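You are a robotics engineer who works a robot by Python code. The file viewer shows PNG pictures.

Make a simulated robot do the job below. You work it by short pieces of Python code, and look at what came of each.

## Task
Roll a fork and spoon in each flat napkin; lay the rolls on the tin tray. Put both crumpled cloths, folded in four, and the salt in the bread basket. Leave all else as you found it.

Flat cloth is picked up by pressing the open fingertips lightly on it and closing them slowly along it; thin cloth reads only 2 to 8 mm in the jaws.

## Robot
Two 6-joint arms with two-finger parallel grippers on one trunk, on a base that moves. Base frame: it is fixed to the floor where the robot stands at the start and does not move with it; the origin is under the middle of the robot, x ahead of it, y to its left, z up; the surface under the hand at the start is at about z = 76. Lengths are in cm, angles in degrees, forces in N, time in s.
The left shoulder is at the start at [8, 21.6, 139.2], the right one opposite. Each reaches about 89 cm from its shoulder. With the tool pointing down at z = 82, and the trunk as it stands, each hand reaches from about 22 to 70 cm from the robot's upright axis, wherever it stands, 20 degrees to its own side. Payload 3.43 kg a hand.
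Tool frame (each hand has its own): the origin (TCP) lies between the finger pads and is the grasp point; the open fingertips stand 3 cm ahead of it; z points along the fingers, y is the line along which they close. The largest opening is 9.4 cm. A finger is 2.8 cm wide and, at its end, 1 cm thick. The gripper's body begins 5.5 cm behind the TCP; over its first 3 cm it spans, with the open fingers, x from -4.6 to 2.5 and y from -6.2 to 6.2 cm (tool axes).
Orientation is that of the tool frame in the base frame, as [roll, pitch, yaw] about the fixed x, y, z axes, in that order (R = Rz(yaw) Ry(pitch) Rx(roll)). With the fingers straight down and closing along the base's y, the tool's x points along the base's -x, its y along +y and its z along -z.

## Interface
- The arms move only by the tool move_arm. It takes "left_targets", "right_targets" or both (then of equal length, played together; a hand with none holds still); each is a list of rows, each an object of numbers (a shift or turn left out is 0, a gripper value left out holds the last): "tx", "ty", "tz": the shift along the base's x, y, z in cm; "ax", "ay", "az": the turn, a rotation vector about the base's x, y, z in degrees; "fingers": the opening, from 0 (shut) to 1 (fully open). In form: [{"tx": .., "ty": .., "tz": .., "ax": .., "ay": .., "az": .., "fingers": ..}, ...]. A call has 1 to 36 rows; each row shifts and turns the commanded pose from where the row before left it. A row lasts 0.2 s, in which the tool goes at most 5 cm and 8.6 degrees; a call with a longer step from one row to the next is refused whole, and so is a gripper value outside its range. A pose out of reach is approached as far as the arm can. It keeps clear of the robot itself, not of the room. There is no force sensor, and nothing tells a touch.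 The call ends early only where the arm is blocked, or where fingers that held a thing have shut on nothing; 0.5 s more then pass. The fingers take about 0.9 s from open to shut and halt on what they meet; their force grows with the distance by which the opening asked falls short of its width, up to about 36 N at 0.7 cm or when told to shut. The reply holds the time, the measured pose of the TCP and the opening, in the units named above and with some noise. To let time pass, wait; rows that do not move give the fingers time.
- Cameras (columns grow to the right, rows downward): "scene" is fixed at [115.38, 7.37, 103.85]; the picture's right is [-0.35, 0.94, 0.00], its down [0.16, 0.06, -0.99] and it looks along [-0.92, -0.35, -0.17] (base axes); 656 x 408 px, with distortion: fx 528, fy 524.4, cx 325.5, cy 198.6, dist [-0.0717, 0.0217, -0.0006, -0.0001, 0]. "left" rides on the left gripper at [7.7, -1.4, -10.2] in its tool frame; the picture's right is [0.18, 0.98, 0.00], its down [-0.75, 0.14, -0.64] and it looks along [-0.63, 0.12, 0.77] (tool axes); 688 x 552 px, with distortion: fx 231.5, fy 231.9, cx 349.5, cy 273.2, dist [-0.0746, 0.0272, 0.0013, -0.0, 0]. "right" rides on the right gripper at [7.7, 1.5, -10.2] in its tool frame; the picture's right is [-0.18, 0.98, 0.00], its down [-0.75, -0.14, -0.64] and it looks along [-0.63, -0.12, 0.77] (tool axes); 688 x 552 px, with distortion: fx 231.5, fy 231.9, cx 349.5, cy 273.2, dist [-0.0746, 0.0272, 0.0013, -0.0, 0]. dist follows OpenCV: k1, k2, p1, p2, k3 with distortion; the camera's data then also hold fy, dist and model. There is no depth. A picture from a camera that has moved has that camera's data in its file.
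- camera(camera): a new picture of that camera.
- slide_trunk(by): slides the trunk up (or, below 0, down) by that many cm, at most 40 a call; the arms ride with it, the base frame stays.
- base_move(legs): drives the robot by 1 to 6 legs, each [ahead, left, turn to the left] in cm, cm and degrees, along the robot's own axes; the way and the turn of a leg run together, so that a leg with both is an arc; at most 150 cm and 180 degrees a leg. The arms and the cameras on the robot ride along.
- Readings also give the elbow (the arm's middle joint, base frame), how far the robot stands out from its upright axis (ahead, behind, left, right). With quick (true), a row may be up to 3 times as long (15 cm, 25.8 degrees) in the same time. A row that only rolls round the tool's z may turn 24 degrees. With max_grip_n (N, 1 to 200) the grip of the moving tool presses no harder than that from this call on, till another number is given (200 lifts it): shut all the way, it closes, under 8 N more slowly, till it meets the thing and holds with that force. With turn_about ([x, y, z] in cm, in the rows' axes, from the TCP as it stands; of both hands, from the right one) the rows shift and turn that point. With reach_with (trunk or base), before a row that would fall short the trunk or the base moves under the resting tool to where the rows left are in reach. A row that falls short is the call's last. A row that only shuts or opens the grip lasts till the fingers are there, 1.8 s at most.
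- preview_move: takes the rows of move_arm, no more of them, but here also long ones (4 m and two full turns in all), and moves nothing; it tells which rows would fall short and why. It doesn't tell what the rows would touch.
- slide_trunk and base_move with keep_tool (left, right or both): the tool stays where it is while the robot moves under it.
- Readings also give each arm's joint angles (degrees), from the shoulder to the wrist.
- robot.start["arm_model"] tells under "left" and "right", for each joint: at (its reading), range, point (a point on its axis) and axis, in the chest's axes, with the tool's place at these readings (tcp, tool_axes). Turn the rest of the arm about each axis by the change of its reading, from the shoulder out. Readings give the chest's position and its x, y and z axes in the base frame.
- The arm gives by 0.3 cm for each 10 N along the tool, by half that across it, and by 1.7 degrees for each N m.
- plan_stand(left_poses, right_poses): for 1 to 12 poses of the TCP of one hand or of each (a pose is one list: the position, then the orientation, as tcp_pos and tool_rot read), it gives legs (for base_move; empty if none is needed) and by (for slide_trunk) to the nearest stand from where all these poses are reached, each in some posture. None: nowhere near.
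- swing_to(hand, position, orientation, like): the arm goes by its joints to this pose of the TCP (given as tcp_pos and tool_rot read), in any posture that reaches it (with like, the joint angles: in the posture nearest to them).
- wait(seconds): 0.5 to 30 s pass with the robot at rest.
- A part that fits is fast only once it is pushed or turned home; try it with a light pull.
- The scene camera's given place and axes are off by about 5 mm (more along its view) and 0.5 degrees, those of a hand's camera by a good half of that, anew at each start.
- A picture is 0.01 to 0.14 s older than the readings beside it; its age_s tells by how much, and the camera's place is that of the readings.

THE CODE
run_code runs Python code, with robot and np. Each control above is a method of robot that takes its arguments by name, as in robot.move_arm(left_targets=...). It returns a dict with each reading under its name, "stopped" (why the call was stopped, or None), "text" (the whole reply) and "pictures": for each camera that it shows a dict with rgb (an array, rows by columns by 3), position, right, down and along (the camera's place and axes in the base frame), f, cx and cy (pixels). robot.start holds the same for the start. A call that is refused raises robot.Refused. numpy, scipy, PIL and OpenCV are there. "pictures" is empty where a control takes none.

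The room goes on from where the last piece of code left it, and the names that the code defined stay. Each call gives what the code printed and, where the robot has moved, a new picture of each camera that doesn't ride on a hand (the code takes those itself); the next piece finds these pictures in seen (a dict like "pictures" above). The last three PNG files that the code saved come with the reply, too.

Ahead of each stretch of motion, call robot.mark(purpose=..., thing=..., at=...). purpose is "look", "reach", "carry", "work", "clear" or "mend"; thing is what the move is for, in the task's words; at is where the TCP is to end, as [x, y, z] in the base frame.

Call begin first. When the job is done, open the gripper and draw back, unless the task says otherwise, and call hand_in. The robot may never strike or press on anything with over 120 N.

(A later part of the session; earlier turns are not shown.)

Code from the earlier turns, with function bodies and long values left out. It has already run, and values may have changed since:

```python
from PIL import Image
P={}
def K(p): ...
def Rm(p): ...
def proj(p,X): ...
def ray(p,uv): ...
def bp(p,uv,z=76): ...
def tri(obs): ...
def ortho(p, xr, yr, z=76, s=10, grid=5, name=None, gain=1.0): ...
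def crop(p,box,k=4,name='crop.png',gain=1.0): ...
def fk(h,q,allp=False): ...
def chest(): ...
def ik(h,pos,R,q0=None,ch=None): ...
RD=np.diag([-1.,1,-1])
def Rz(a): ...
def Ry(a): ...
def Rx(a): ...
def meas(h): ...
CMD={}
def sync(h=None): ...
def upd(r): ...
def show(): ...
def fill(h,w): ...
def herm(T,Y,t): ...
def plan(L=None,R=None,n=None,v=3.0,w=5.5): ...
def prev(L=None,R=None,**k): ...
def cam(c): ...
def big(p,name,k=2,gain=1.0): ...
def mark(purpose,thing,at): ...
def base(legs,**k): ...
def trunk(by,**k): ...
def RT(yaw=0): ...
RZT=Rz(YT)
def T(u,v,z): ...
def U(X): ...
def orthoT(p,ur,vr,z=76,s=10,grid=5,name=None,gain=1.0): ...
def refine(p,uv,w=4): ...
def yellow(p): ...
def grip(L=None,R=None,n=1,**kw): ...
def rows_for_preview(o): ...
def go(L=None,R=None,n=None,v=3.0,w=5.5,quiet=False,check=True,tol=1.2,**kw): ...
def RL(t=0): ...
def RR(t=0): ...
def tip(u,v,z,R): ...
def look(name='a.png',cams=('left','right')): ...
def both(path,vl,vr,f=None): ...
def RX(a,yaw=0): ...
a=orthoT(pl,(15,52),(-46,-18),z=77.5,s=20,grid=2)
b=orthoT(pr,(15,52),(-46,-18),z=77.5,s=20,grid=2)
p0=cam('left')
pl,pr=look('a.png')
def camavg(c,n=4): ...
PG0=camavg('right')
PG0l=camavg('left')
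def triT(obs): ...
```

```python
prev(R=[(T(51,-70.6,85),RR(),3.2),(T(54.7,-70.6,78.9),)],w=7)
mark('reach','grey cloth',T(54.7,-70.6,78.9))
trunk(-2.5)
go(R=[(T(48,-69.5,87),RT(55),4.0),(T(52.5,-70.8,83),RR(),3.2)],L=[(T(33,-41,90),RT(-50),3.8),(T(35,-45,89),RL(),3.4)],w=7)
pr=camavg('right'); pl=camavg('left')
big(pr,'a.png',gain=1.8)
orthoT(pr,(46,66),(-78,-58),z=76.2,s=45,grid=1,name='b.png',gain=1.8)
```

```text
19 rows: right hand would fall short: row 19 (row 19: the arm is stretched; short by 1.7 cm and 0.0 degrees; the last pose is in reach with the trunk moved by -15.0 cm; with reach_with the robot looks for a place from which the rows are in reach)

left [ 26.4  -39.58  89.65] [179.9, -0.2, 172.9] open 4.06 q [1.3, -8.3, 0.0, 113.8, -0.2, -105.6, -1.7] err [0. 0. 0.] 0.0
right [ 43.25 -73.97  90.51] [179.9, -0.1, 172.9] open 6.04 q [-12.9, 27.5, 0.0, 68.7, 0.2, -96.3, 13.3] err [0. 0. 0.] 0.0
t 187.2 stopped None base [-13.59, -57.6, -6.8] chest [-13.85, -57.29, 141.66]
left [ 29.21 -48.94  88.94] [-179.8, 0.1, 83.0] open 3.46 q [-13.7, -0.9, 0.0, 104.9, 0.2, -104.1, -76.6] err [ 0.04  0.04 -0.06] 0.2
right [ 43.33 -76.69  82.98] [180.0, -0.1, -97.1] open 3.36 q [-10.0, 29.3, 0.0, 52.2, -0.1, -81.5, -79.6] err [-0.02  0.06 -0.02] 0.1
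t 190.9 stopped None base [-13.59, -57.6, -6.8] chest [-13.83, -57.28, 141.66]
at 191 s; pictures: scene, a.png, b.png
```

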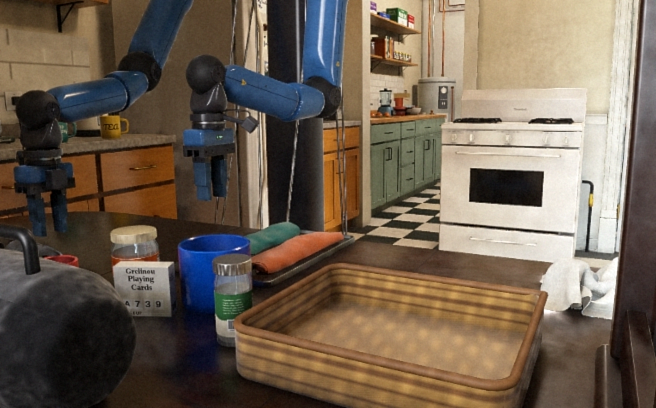

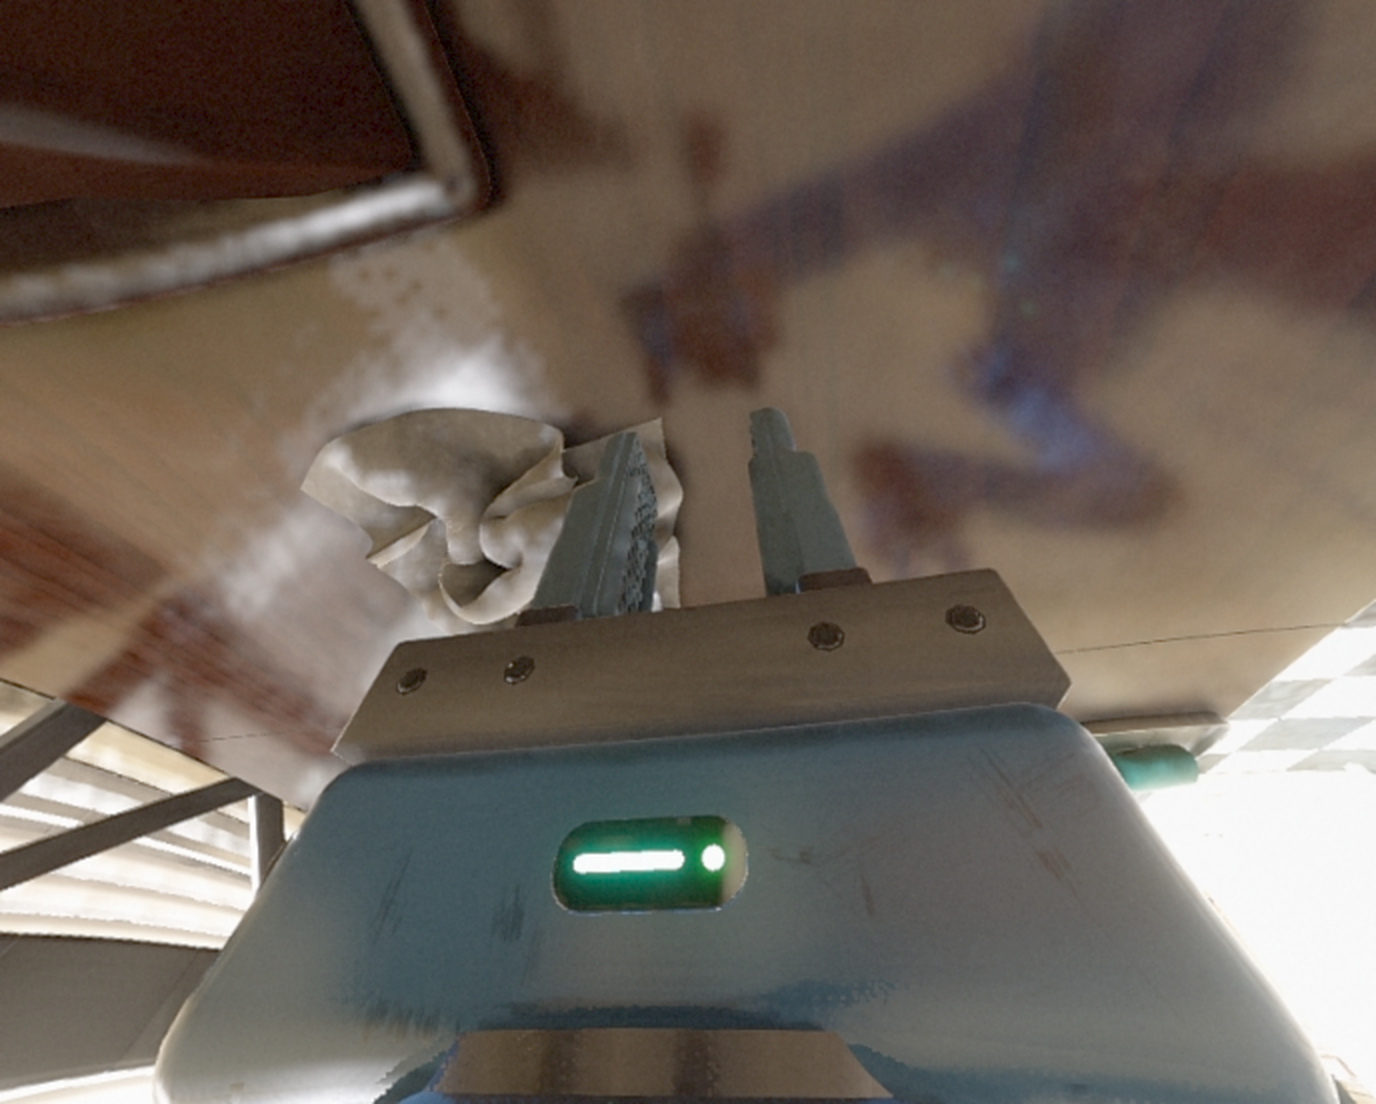

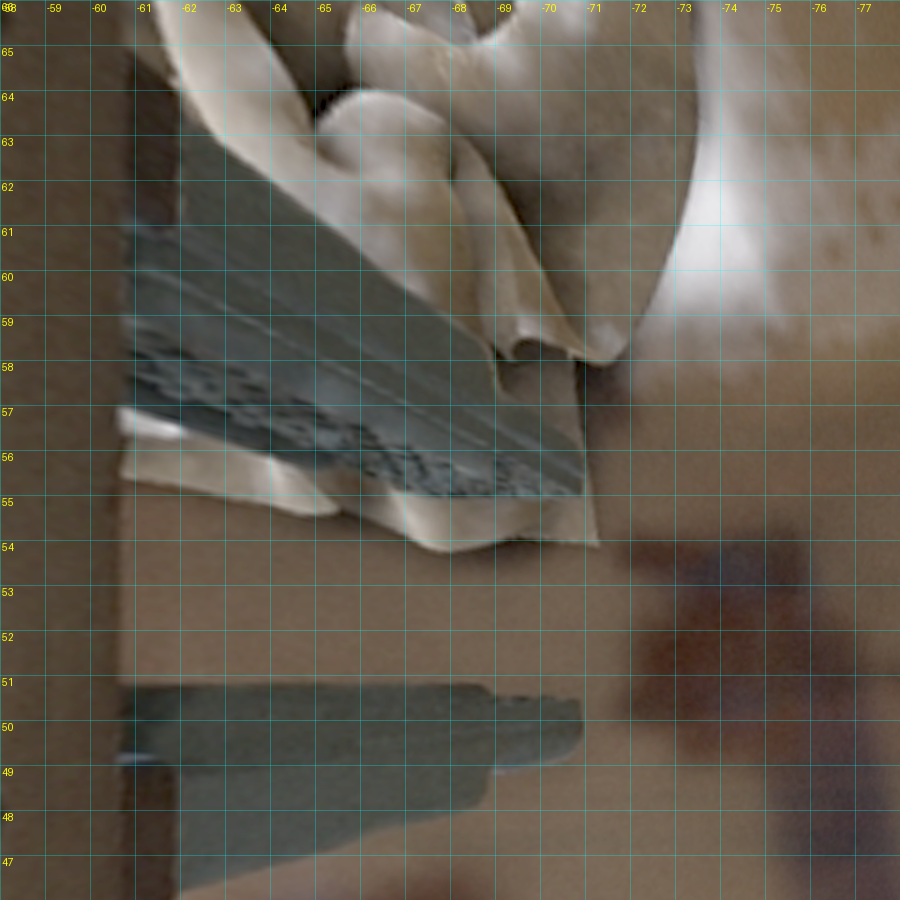

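```python
print('post',U(bp(pr,[(207,87)],78.5)))
go(R=[tip(55.3,-71.0,77.6,RR(0.6))+(2.9,),tip(55.3,-70.6,76.6,RR(0.6)),tip(55.3,-70.55,75.87,RR(0.6))],n=[3,2,2])
p0=cam('right')
grip(R=0,n=3,max_grip_n=25)
pr=cam('right')
a=crop(p0,(240,130,460,310),4,'t.png',1.8); b=crop(pr,(240,130,460,310),4,'t.png',1.8)
Image.fromarray(np.hstack([a,b])).save('a.png')
```

```text
post [[ 58.07 -79.9   78.5 ]]
Traceback (most recent call last):
  File "code39", line 3, in <module>
    go(R=[tip(55.3,-71.0,77.6,RR(0.6))+(2.9,),tip(55.3,-70.6,76.6,RR(0.6)),tip(55.3,-70.55,75.87,RR(0.6))],n=[3,2,2])
    ~~^^^^^^^^^^^^^^^^^^^^^^^^^^^^^^^^^^^^^^^^^^^^^^^^^^^^^^^^^^^^^^^^^^^^^^^^^^^^^^^^^^^^^^^^^^^^^^^^^^^^^^^^^^^^^^^
  File "code13", line 15, in go
    if 'short' in t: raise RuntimeError('preview: '+t)
                     ^^^^^^^^^^^^^^^^^^^^^^^^^^^^^^^^^
RuntimeError: preview: right hand would fall short: row 5, 7 (row 5: the arm is stretched; short by 0.6 cm and 0.0 degrees; the last pose is in reach with the trunk moved by -15.0 cm; with reach_with the robot looks for a place from which the rows are in reach)
at 191 s; pictures: scene
```

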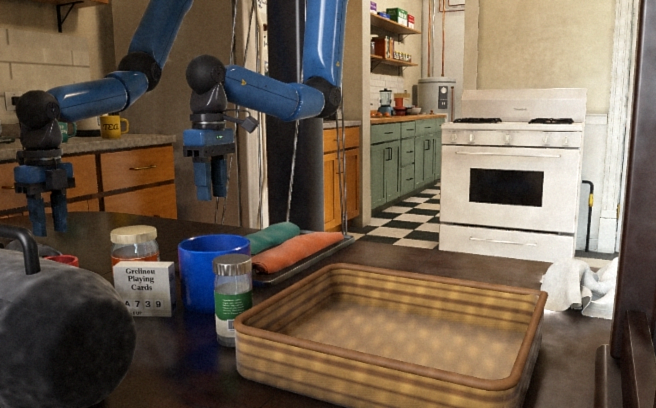

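```python
trunk(-2.6)
go(R=[tip(55.3,-71.0,77.0,RR(0.6))+(2.9,),tip(55.3,-70.6,76.5,RR(0.6)),tip(55.3,-70.55,75.87,RR(0.6))],n=[3,2,2])
p0=cam('right')
grip(R=0,n=3,max_grip_n=25)
pr=cam('right')
a=crop(p0,(240,130,410,310),4,'a.png',1.8); b=crop(pr,(240,130,410,310),4,'a.png',1.8)
Image.fromarray(np.hstack([a,b])).save('a.png')
```

```text
left [ 29.21 -48.94  86.41] [-179.9, 0.1, 83.1] open 3.46 q [-13.6, -0.9, 0.0, 105.0, 0.2, -104.2, -76.6] err [0. 0. 0.] 0.0
right [ 43.34 -76.72  80.38] [-179.9, -0.1, -97.1] open 3.36 q [-10.0, 29.3, 0.0, 52.1, -0.1, -81.4, -79.6] err [0. 0. 0.] 0.0
t 191.9 stopped None base [-13.59, -57.6, -6.8] chest [-13.84, -57.29, 139.08]
left [ 29.13 -48.93  86.42] [-179.9, 0.1, 83.1] open 3.46 q [-13.6, -0.9, 0.0, 104.9, 0.2, -104.1, -76.6] err [-0.08  0.01  0.01] 0.0
right [ 46.22 -76.86  79.22] [179.7, 0.3, -97.1] open 2.85 q [-9.5, 40.2, 0.0, 30.3, 0.3, -70.7, -80.2] err [ 0.03 -0.01  0.35] 0.4
t 193.5 stopped None base [-13.6, -57.6, -6.8] chest [-13.98, -57.27, 139.09]
grip 3.46 0.0 None
at 200 s; pictures: scene, a.png
```

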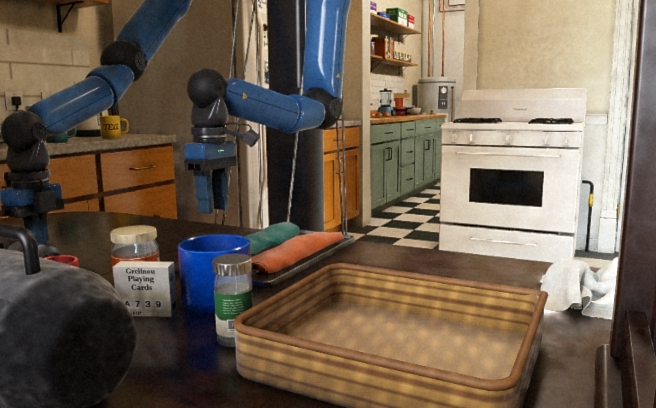

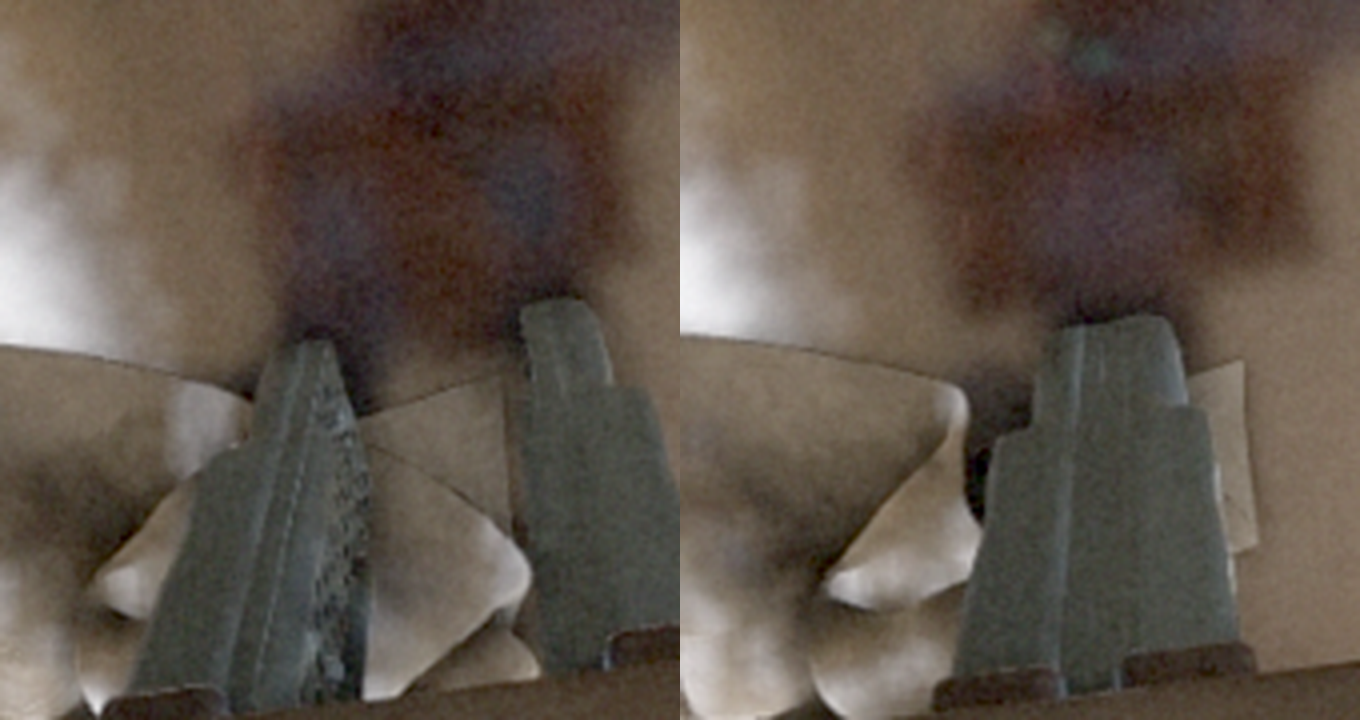

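```python
mark('mend','grey cloth',T(40,-76,79))
go(R=[tip(52,-72.5,75.92,RR(0)),tip(40,-75.5,75.92,RR(0))],n=[4,8])
pr=camavg('right'); pl=camavg('left')
Image.fromarray(np.hstack([crop(pl,(0,0,688,552),1,'a.png',1.5),crop(pr,(0,0,688,552),1,'a.png',1.8)])).save('a.png')
orthoT(pr,(32,66),(-82,-54),z=76.2,s=30,grid=2,name='b.png',gain=1.8)
```

```text
left [ 29.15 -48.91  86.38] [-179.8, 0.1, 83.1] open 3.46 q [-13.6, -1.0, 0.0, 105.0, 0.2, -104.2, -76.6] err [-0.06  0.03 -0.03] 0.1
right [ 30.53 -79.82  79.22] [-179.6, 0.5, -97.3] open 0.0 q [-6.2, 5.3, 0.0, 84.8, 0.4, -89.7, -83.2] err [0.17 0.05 0.3 ] 0.7
t 202.4 stopped None base [-13.59, -57.6, -6.8] chest [-13.87, -57.26, 139.08]
at 202 s; pictures: scene, a.png, b.png
```

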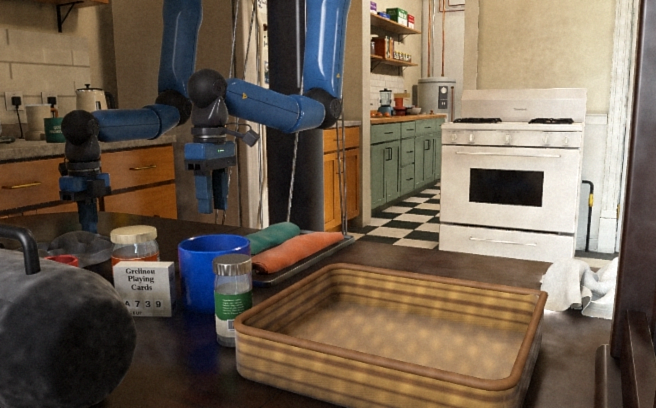

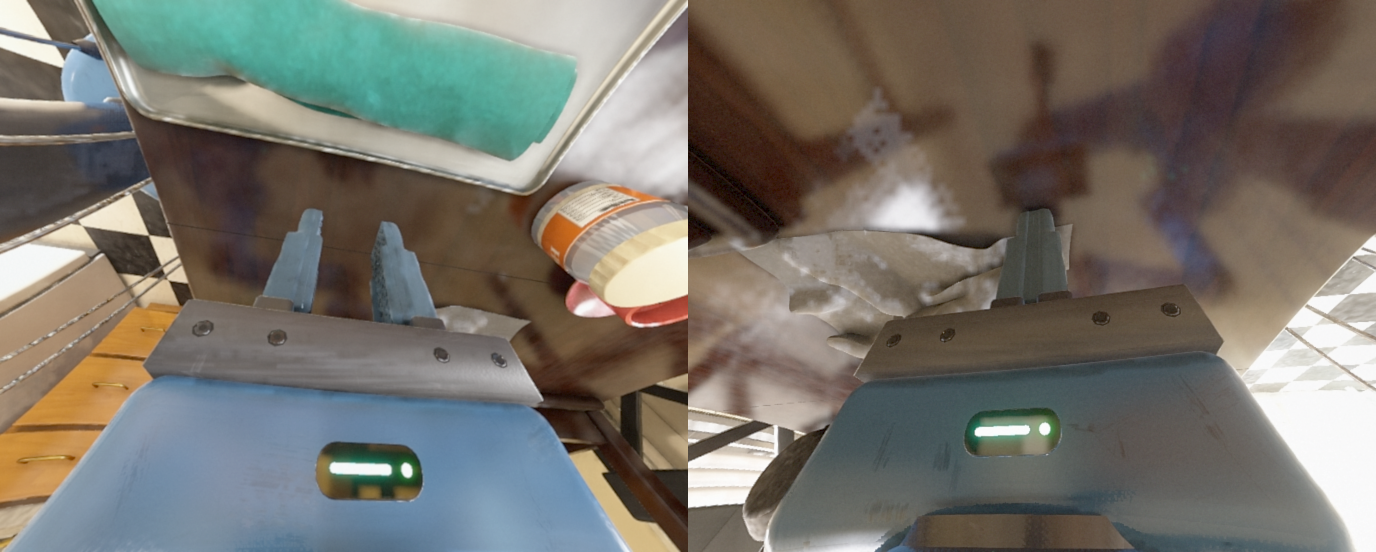

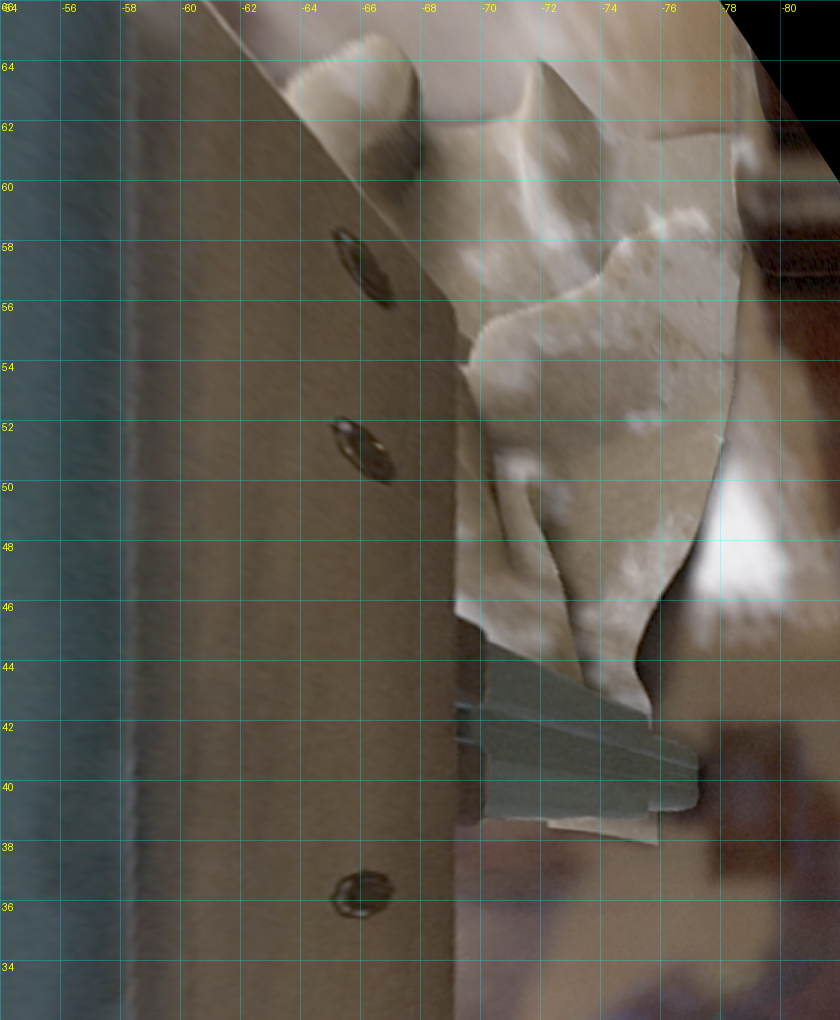

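```python
mark('work','grey cloth',T(27,-75.5,79))
go(R=[tip(27,-75.5,75.95,RR(0))],L=[(T(30,-52,91),RL(),3.4)],n=[9])
pr=camavg('right'); pl=camavg('left')
big(pl,'a.png',gain=1.5)
a=orthoT(pl,(20,56),(-82,-50),z=76.2,s=22,grid=2,gain=1.5);b=orthoT(pr,(20,56),(-86,-62),z=76.2,s=22,grid=2,gain=1.8)
Image.fromarray(np.hstack([a,b])).save('b.png')
```

```text
left [ 23.31 -55.29  90.91] [-180.0, 0.0, 82.6] open 3.46 q [-28.0, -3.1, 0.0, 115.6, 0.0, -112.5, -62.7] err [-0.03  0.02 -0.09] 0.3
right [ 17.56 -78.21  79.21] [-179.6, 0.4, -97.3] open 0.0 q [-9.5, -15.2, 0.0, 105.7, 0.4, -90.1, -79.9] err [0.1  0.05 0.26] 0.6
t 204.6 stopped None base [-13.59, -57.6, -6.8] chest [-13.86, -57.27, 139.08]
at 205 s; pictures: scene, a.png, b.png
```

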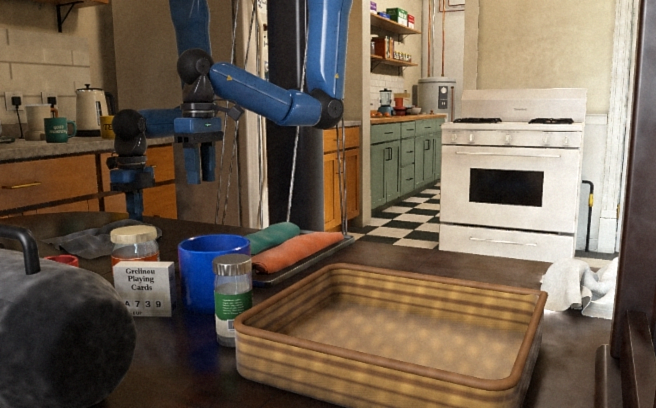

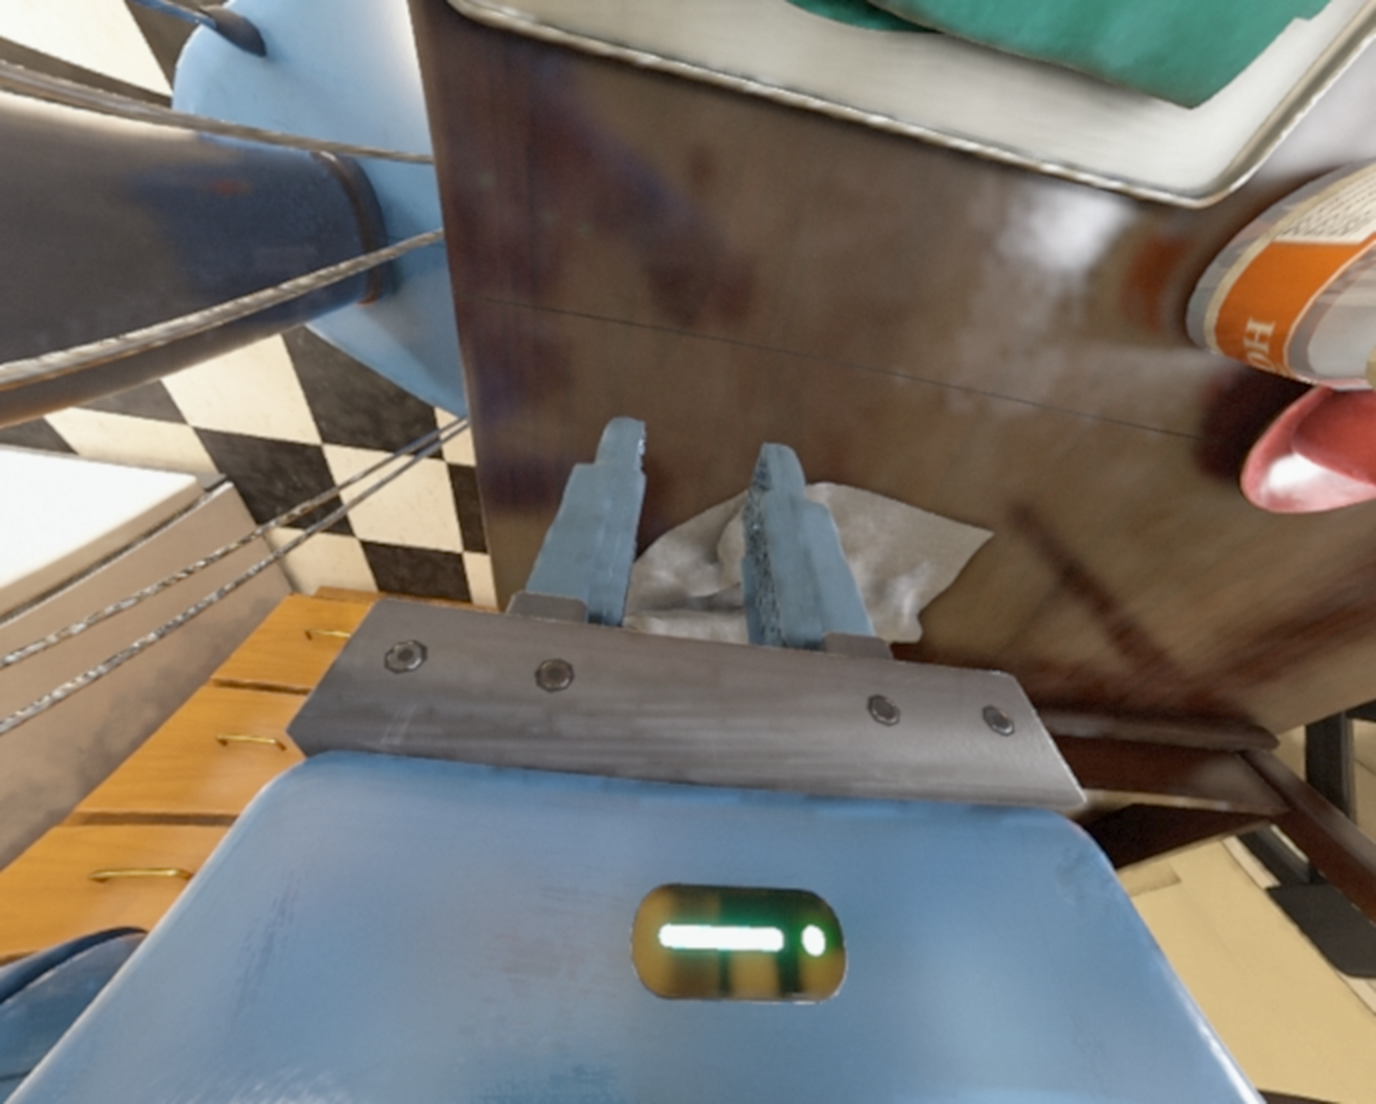

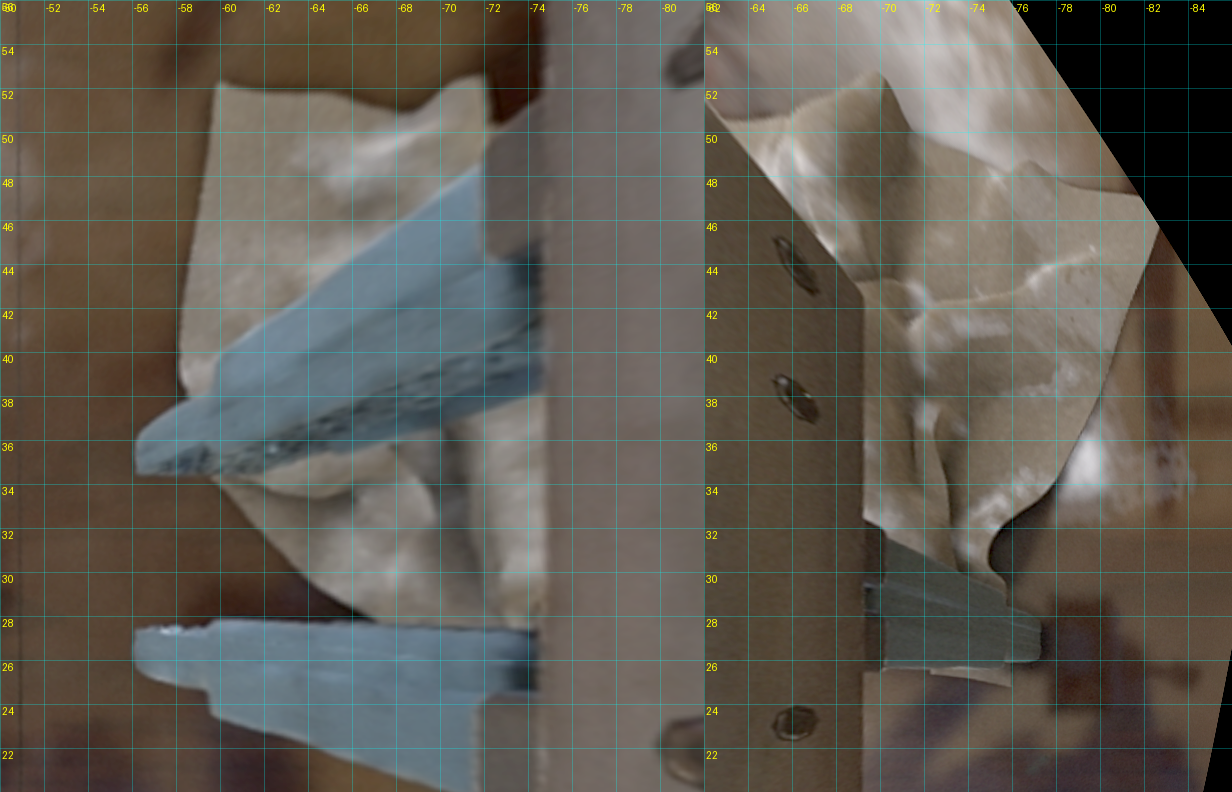

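```python
mark('reach','grey cloth',T(45,-82,79))
go(R=[(T(27.5,-76,82),RR(),1.5),(T(41,-80,86),RT(82),3.6)],L=[(T(34,-54,90),),(T(46,-59,86),RL(),3.6)],n=[3,7])
pr=camavg('right'); pl=camavg('left')
Image.fromarray(np.hstack([crop(pl,(0,0,688,552),1,'a.png',1.5),crop(pr,(0,0,688,552),1,'a.png',1.8)])).save('a.png')
a=orthoT(pl,(22,58),(-76,-50),z=76.2,s=22,grid=2,gain=1.5);b=orthoT(pr,(22,58),(-92,-64),z=76.2,s=22,grid=2,gain=1.8)
Image.fromarray(np.hstack([a,b])).save('b.png')
```

```text
left [ 38.36 -64.28  85.93] [-179.9, 0.0, 82.6] open 3.46 q [-26.6, 23.8, 0.0, 71.1, 0.0, -95.0, -64.1] err [ 0.01 -0.05 -0.07] 0.3
right [ 30.76 -84.5   85.92] [179.7, 0.4, -105.2] open 3.61 q [0.6, 6.4, 0.0, 95.6, 0.4, -102.1, -82.0] err [-0.04 -0.05 -0.08] 0.5
t 206.9 stopped None base [-13.59, -57.6, -6.8] chest [-13.82, -57.31, 139.08]
at 207 s; pictures: scene, a.png, b.png
```

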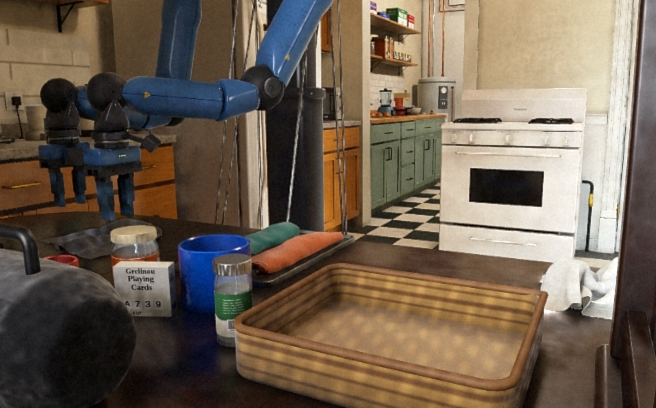

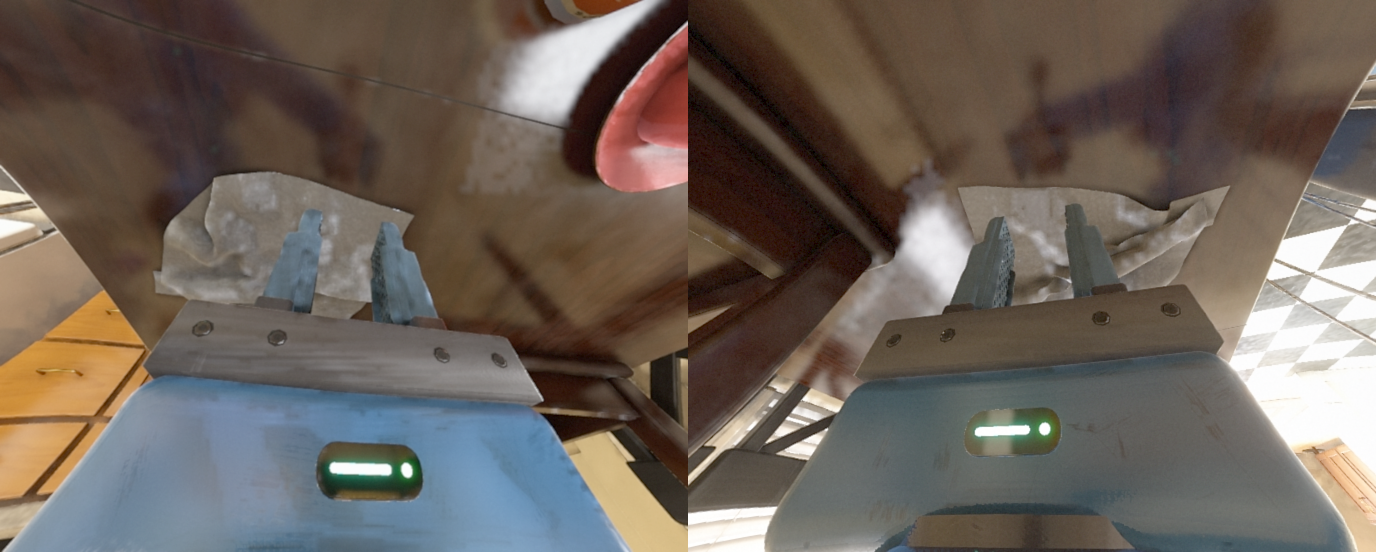

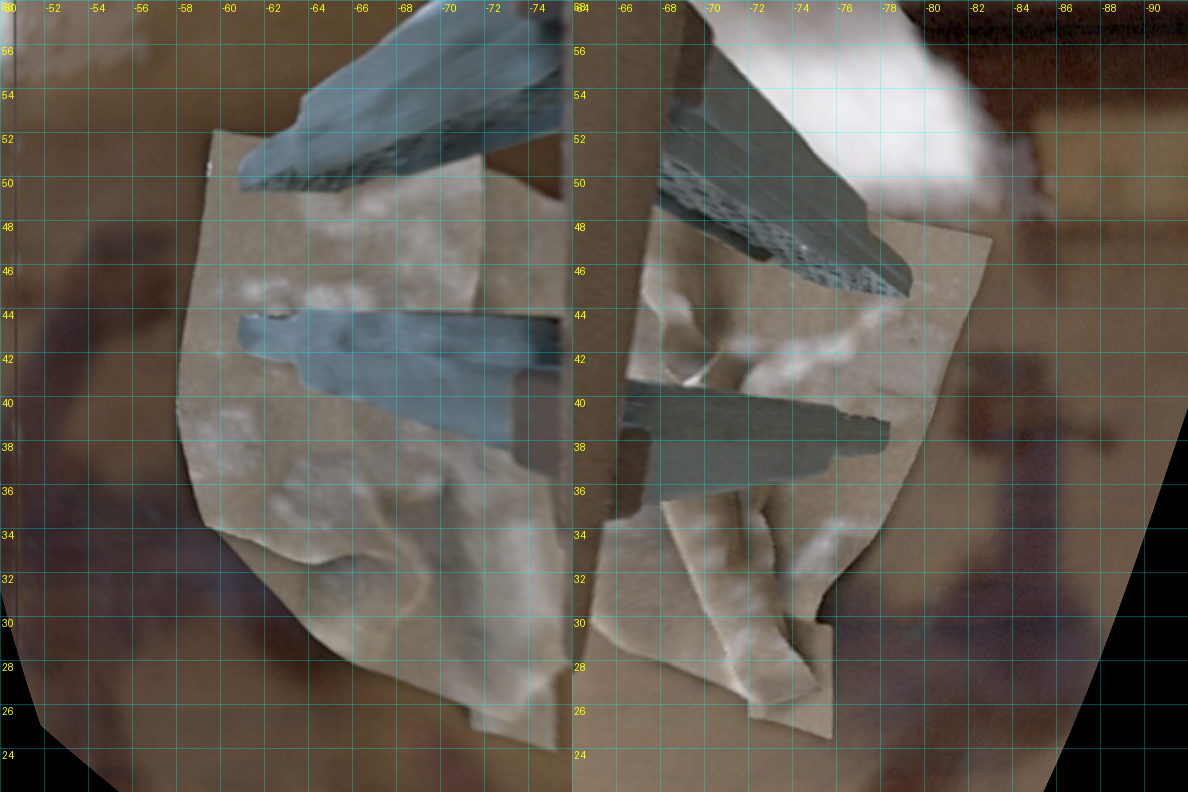

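```python
def RY(yaw,t,side):  # side -1: left style, +1: right style; yaw turns the closing line
    return RZT@Rz(yaw)@Ry(t)@Rz(90*side)@RD
a=RY(-6,-0.8,-1); b=RY(-12,-0.8,1)
go(L=[tip(49.85,-61.2,78,a)+(3.6,),tip(49.85,-61.2,75.87,a)],R=[tip(45.65,-80.6,78,b)+(3.6,),tip(45.65,-80.6,75.87,b)],n=[4,3])
l0,r0=cam('left'),cam('right')
grip(0,0,n=3,max_grip_n=25)
pl,pr=cam('left'),cam('right')
def quad(ps,name='a.png',box=(230,100,470,300),k=3,gain=1.6):
    ims=[np.array(crop(p,box,k,name,gain)) for p in ps]
    Image.fromarray(np.vstack([np.hstack(ims[:2]),np.hstack(ims[2:])])).save(name)
quad([l0,r0,pl,pr])
```

```text
left [ 41.87 -66.86  79.18] [179.4, 0.2, 76.7] open 3.46 q [-26.9, 37.5, 0.0, 35.2, 0.0, -72.1, -69.7] err [0.01 0.02 0.31] 0.3
right [ 35.27 -85.6   79.19] [-179.1, 0.2, -108.9] open 3.61 q [1.1, 14.0, 0.0, 73.3, 0.0, -86.5, -78.9] err [-0.03  0.01  0.32] 0.3
t 208.6 stopped None base [-13.6, -57.6, -6.8] chest [-14.01, -57.23, 139.1]
grip 0.21 0.21 None
at 211 s; pictures: scene, a.png
```

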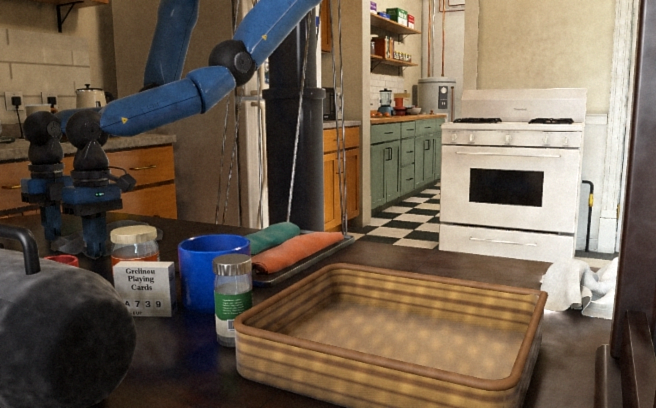

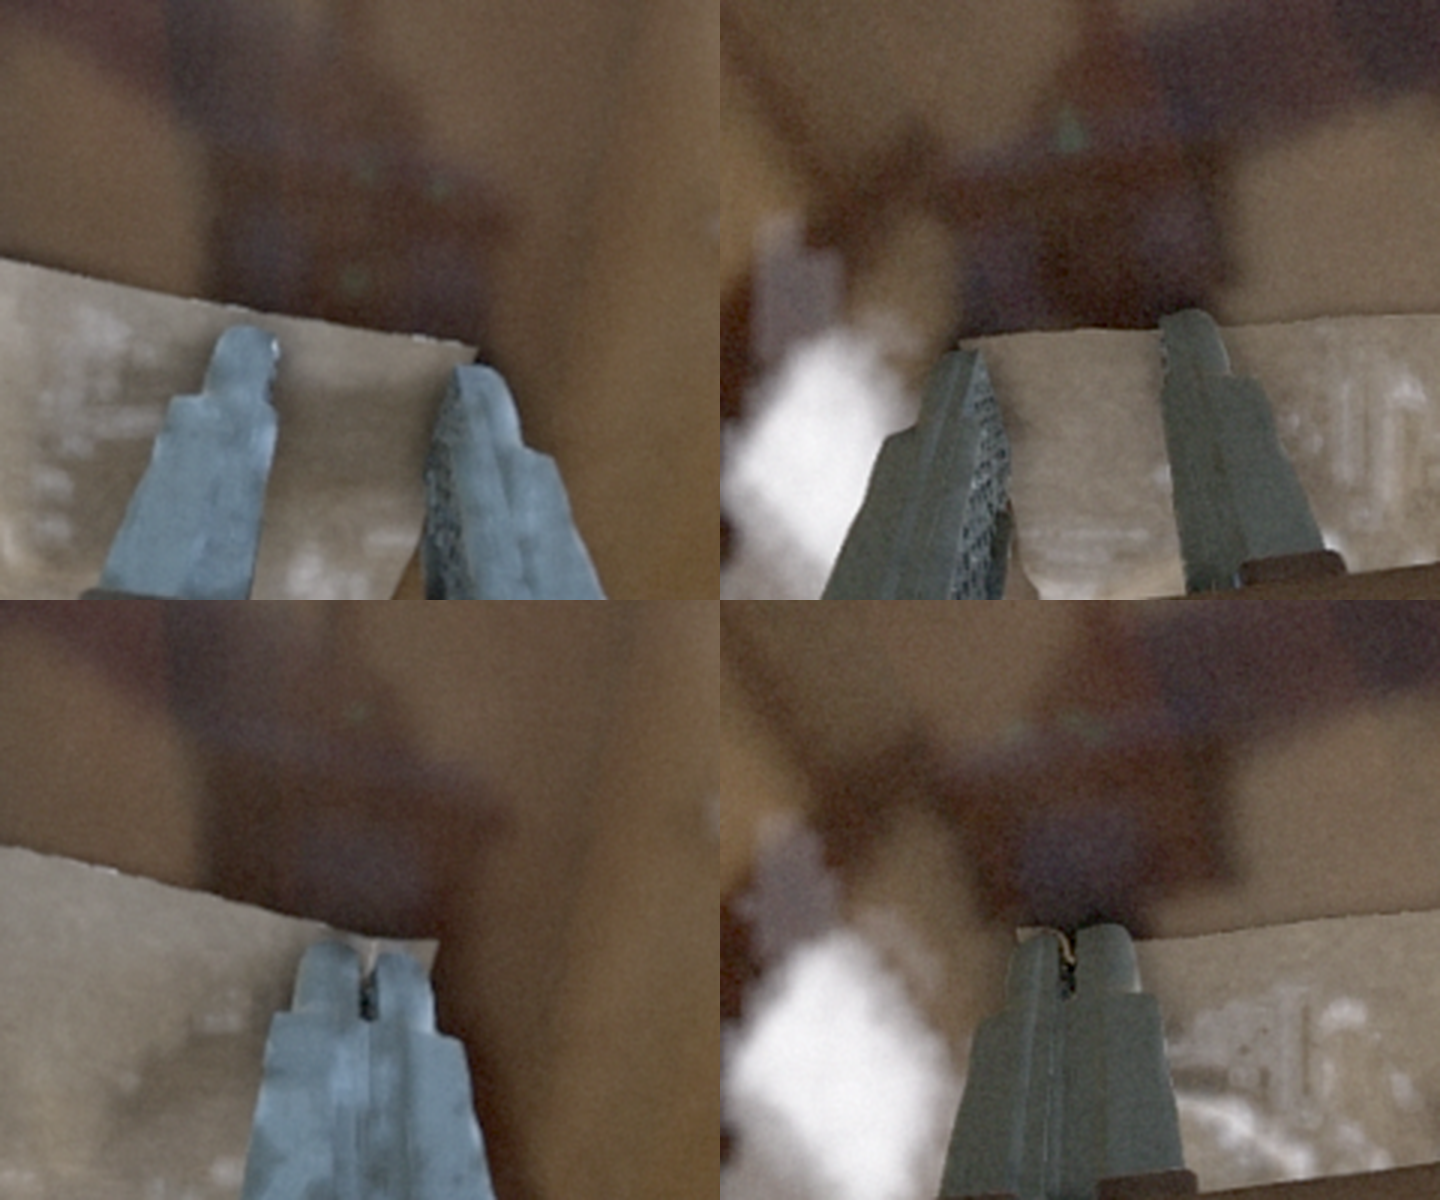

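```python
def two(path,vc):
    L=[];R=[]
    for w in path:
        u,z,t,s=w[:4]; ff=w[4] if len(w)>4 else None
        L.append(tip(u,vc+s/2,z,RL(t))+(ff,)); R.append(tip(u,vc-s/2,z,RR(t))+(ff,))
    return dict(L=L,R=R)
d1=two([(45,84,-8,21.3)],-69); d2=two([(42,95,-25,22.3)],-65); d3=two([(44,104,-38,22.5)],-62)
Lp=d1['L']+d2['L']+d3['L']; Rp=d1['R']+d2['R']+d3['R']
prev(L=Lp,R=Rp,n=[4,4,5])
mark('work','grey cloth',Rp[-1][0])
go(L=Lp,R=Rp,n=[4,4,5])
pl,pr=camavg('left'),camavg('right')
Image.fromarray(np.hstack([crop(pl,(0,0,688,552),1,'a.png',1.4),crop(pr,(0,0,688,552),1,'a.png',1.4)])).save('a.png')
crop(camavg('scene'),(0,20,260,280),4,'b.png',1.6)
```

```text
13 rows: every row is in reach
left [ 35.54 -55.58 106.37] [142.1, -0.1, 82.6] open 0.21 q [-26.3, 3.8, 0.0, 130.2, -15.7, -98.6, -71.8] err [-0.02 -0.01  0.01] 0.3
right [ 32.77 -77.84 106.36] [-142.1, 0.2, -96.9] open 0.21 q [-13.2, 0.0, 0.0, 134.8, -8.1, -97.5, -80.3] err [-0.01  0.06 -0.  ] 0.3
t 214.5 stopped None base [-13.59, -57.6, -6.8] chest [-13.82, -57.29, 139.08]
at 217 s; pictures: scene, a.png, b.png
```

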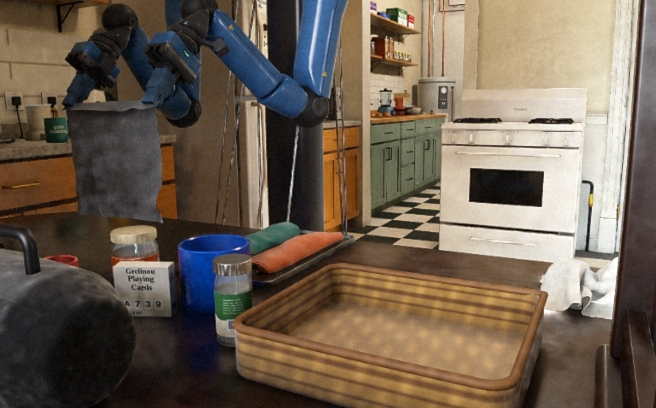

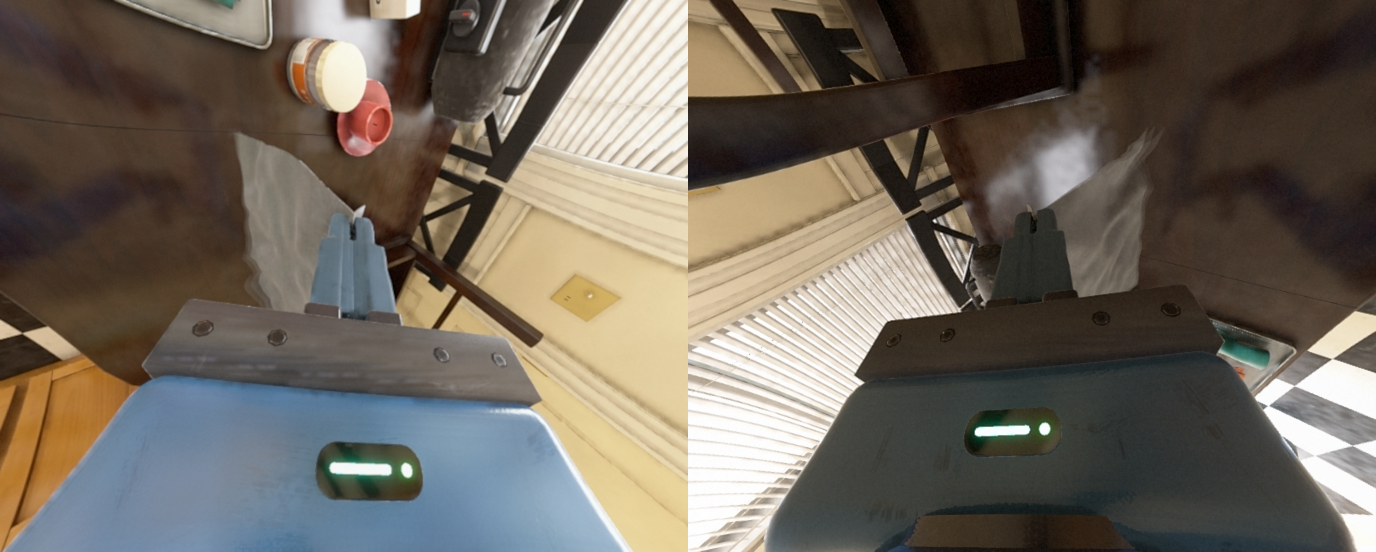

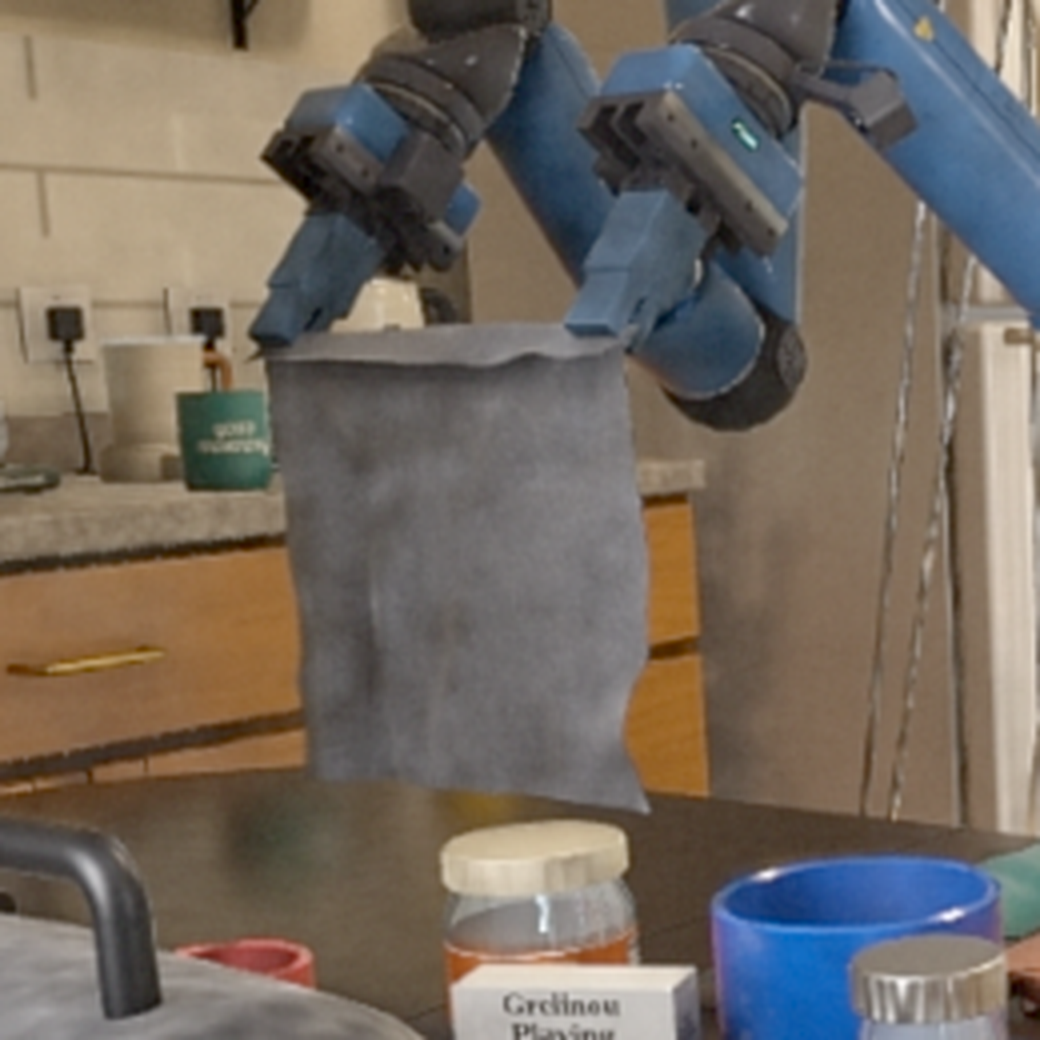

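```python
ps=cam('scene')
def onplane(p,uv,u):
    d=ray(p,[uv])[0]@RZT; o=p['position']@RZT; return np.round(o+d*(u-o[0])/d[0],1)
for uv in[(650/4,20+813/4),(312/4,20+778/4),(625/4,20+345/4),(265/4,20+350/4)]: print(onplane(ps,uv,44))
vc=-62
mark('work','grey cloth',T(27,-73,86.5))
go(**two([(43.3,99.5,-36,22.5),(37,92,-28,22.5),(27.5,83.8,-15,22.5)],vc),n=[4,4,6])
pl,pr=camavg('left',2),camavg('right',2)
Image.fromarray(np.hstack([crop(pl,(0,0,688,552),1,'a.png',1.4),crop(pr,(0,0,688,552),1,'a.png',1.6)])).save('a.png')
def pairT(pl,pr,ur,vc,name='b.png',z=76.2,s=24,half=17,inner=8,gain=1.5):
    a=orthoT(pl,ur,(vc-inner,vc+half),z=z,s=s,grid=2,gain=gain);b=orthoT(pr,ur,(vc-half,vc+inner),z=z,s=s,grid=2,gain=gain)
    Image.fromarray(np.hstack([a,b])).save(name)
pairT(pl,pr,(22,50),vc)
crop(camavg('scene'),(0,120,260,280),4,'c.png',1.6)
```

```text
[ 44.  -48.7  82.8]
[ 44.  -72.6  82.1]
[ 44.  -48.7 104.1]
[ 44.  -73.7 104.1]
left [ 20.22 -53.72  86.67] [164.7, 0.0, 82.5] open 0.21 q [-34.9, -17.6, 0.0, 119.7, -8.5, -89.4, -56.7] err [-0.03 -0.06 -0.03] 0.5
right [ 17.38 -75.98  86.72] [-164.9, 0.4, -96.8] open 0.2 q [-18.2, -23.4, 0.0, 123.9, -4.3, -86.1, -71.9] err [-0.08  0.01  0.02] 0.5
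t 220.3 stopped None base [-13.59, -57.6, -6.8] chest [-13.84, -57.3, 139.08]
at 220 s; pictures: scene, a.png, b.png, c.png
```

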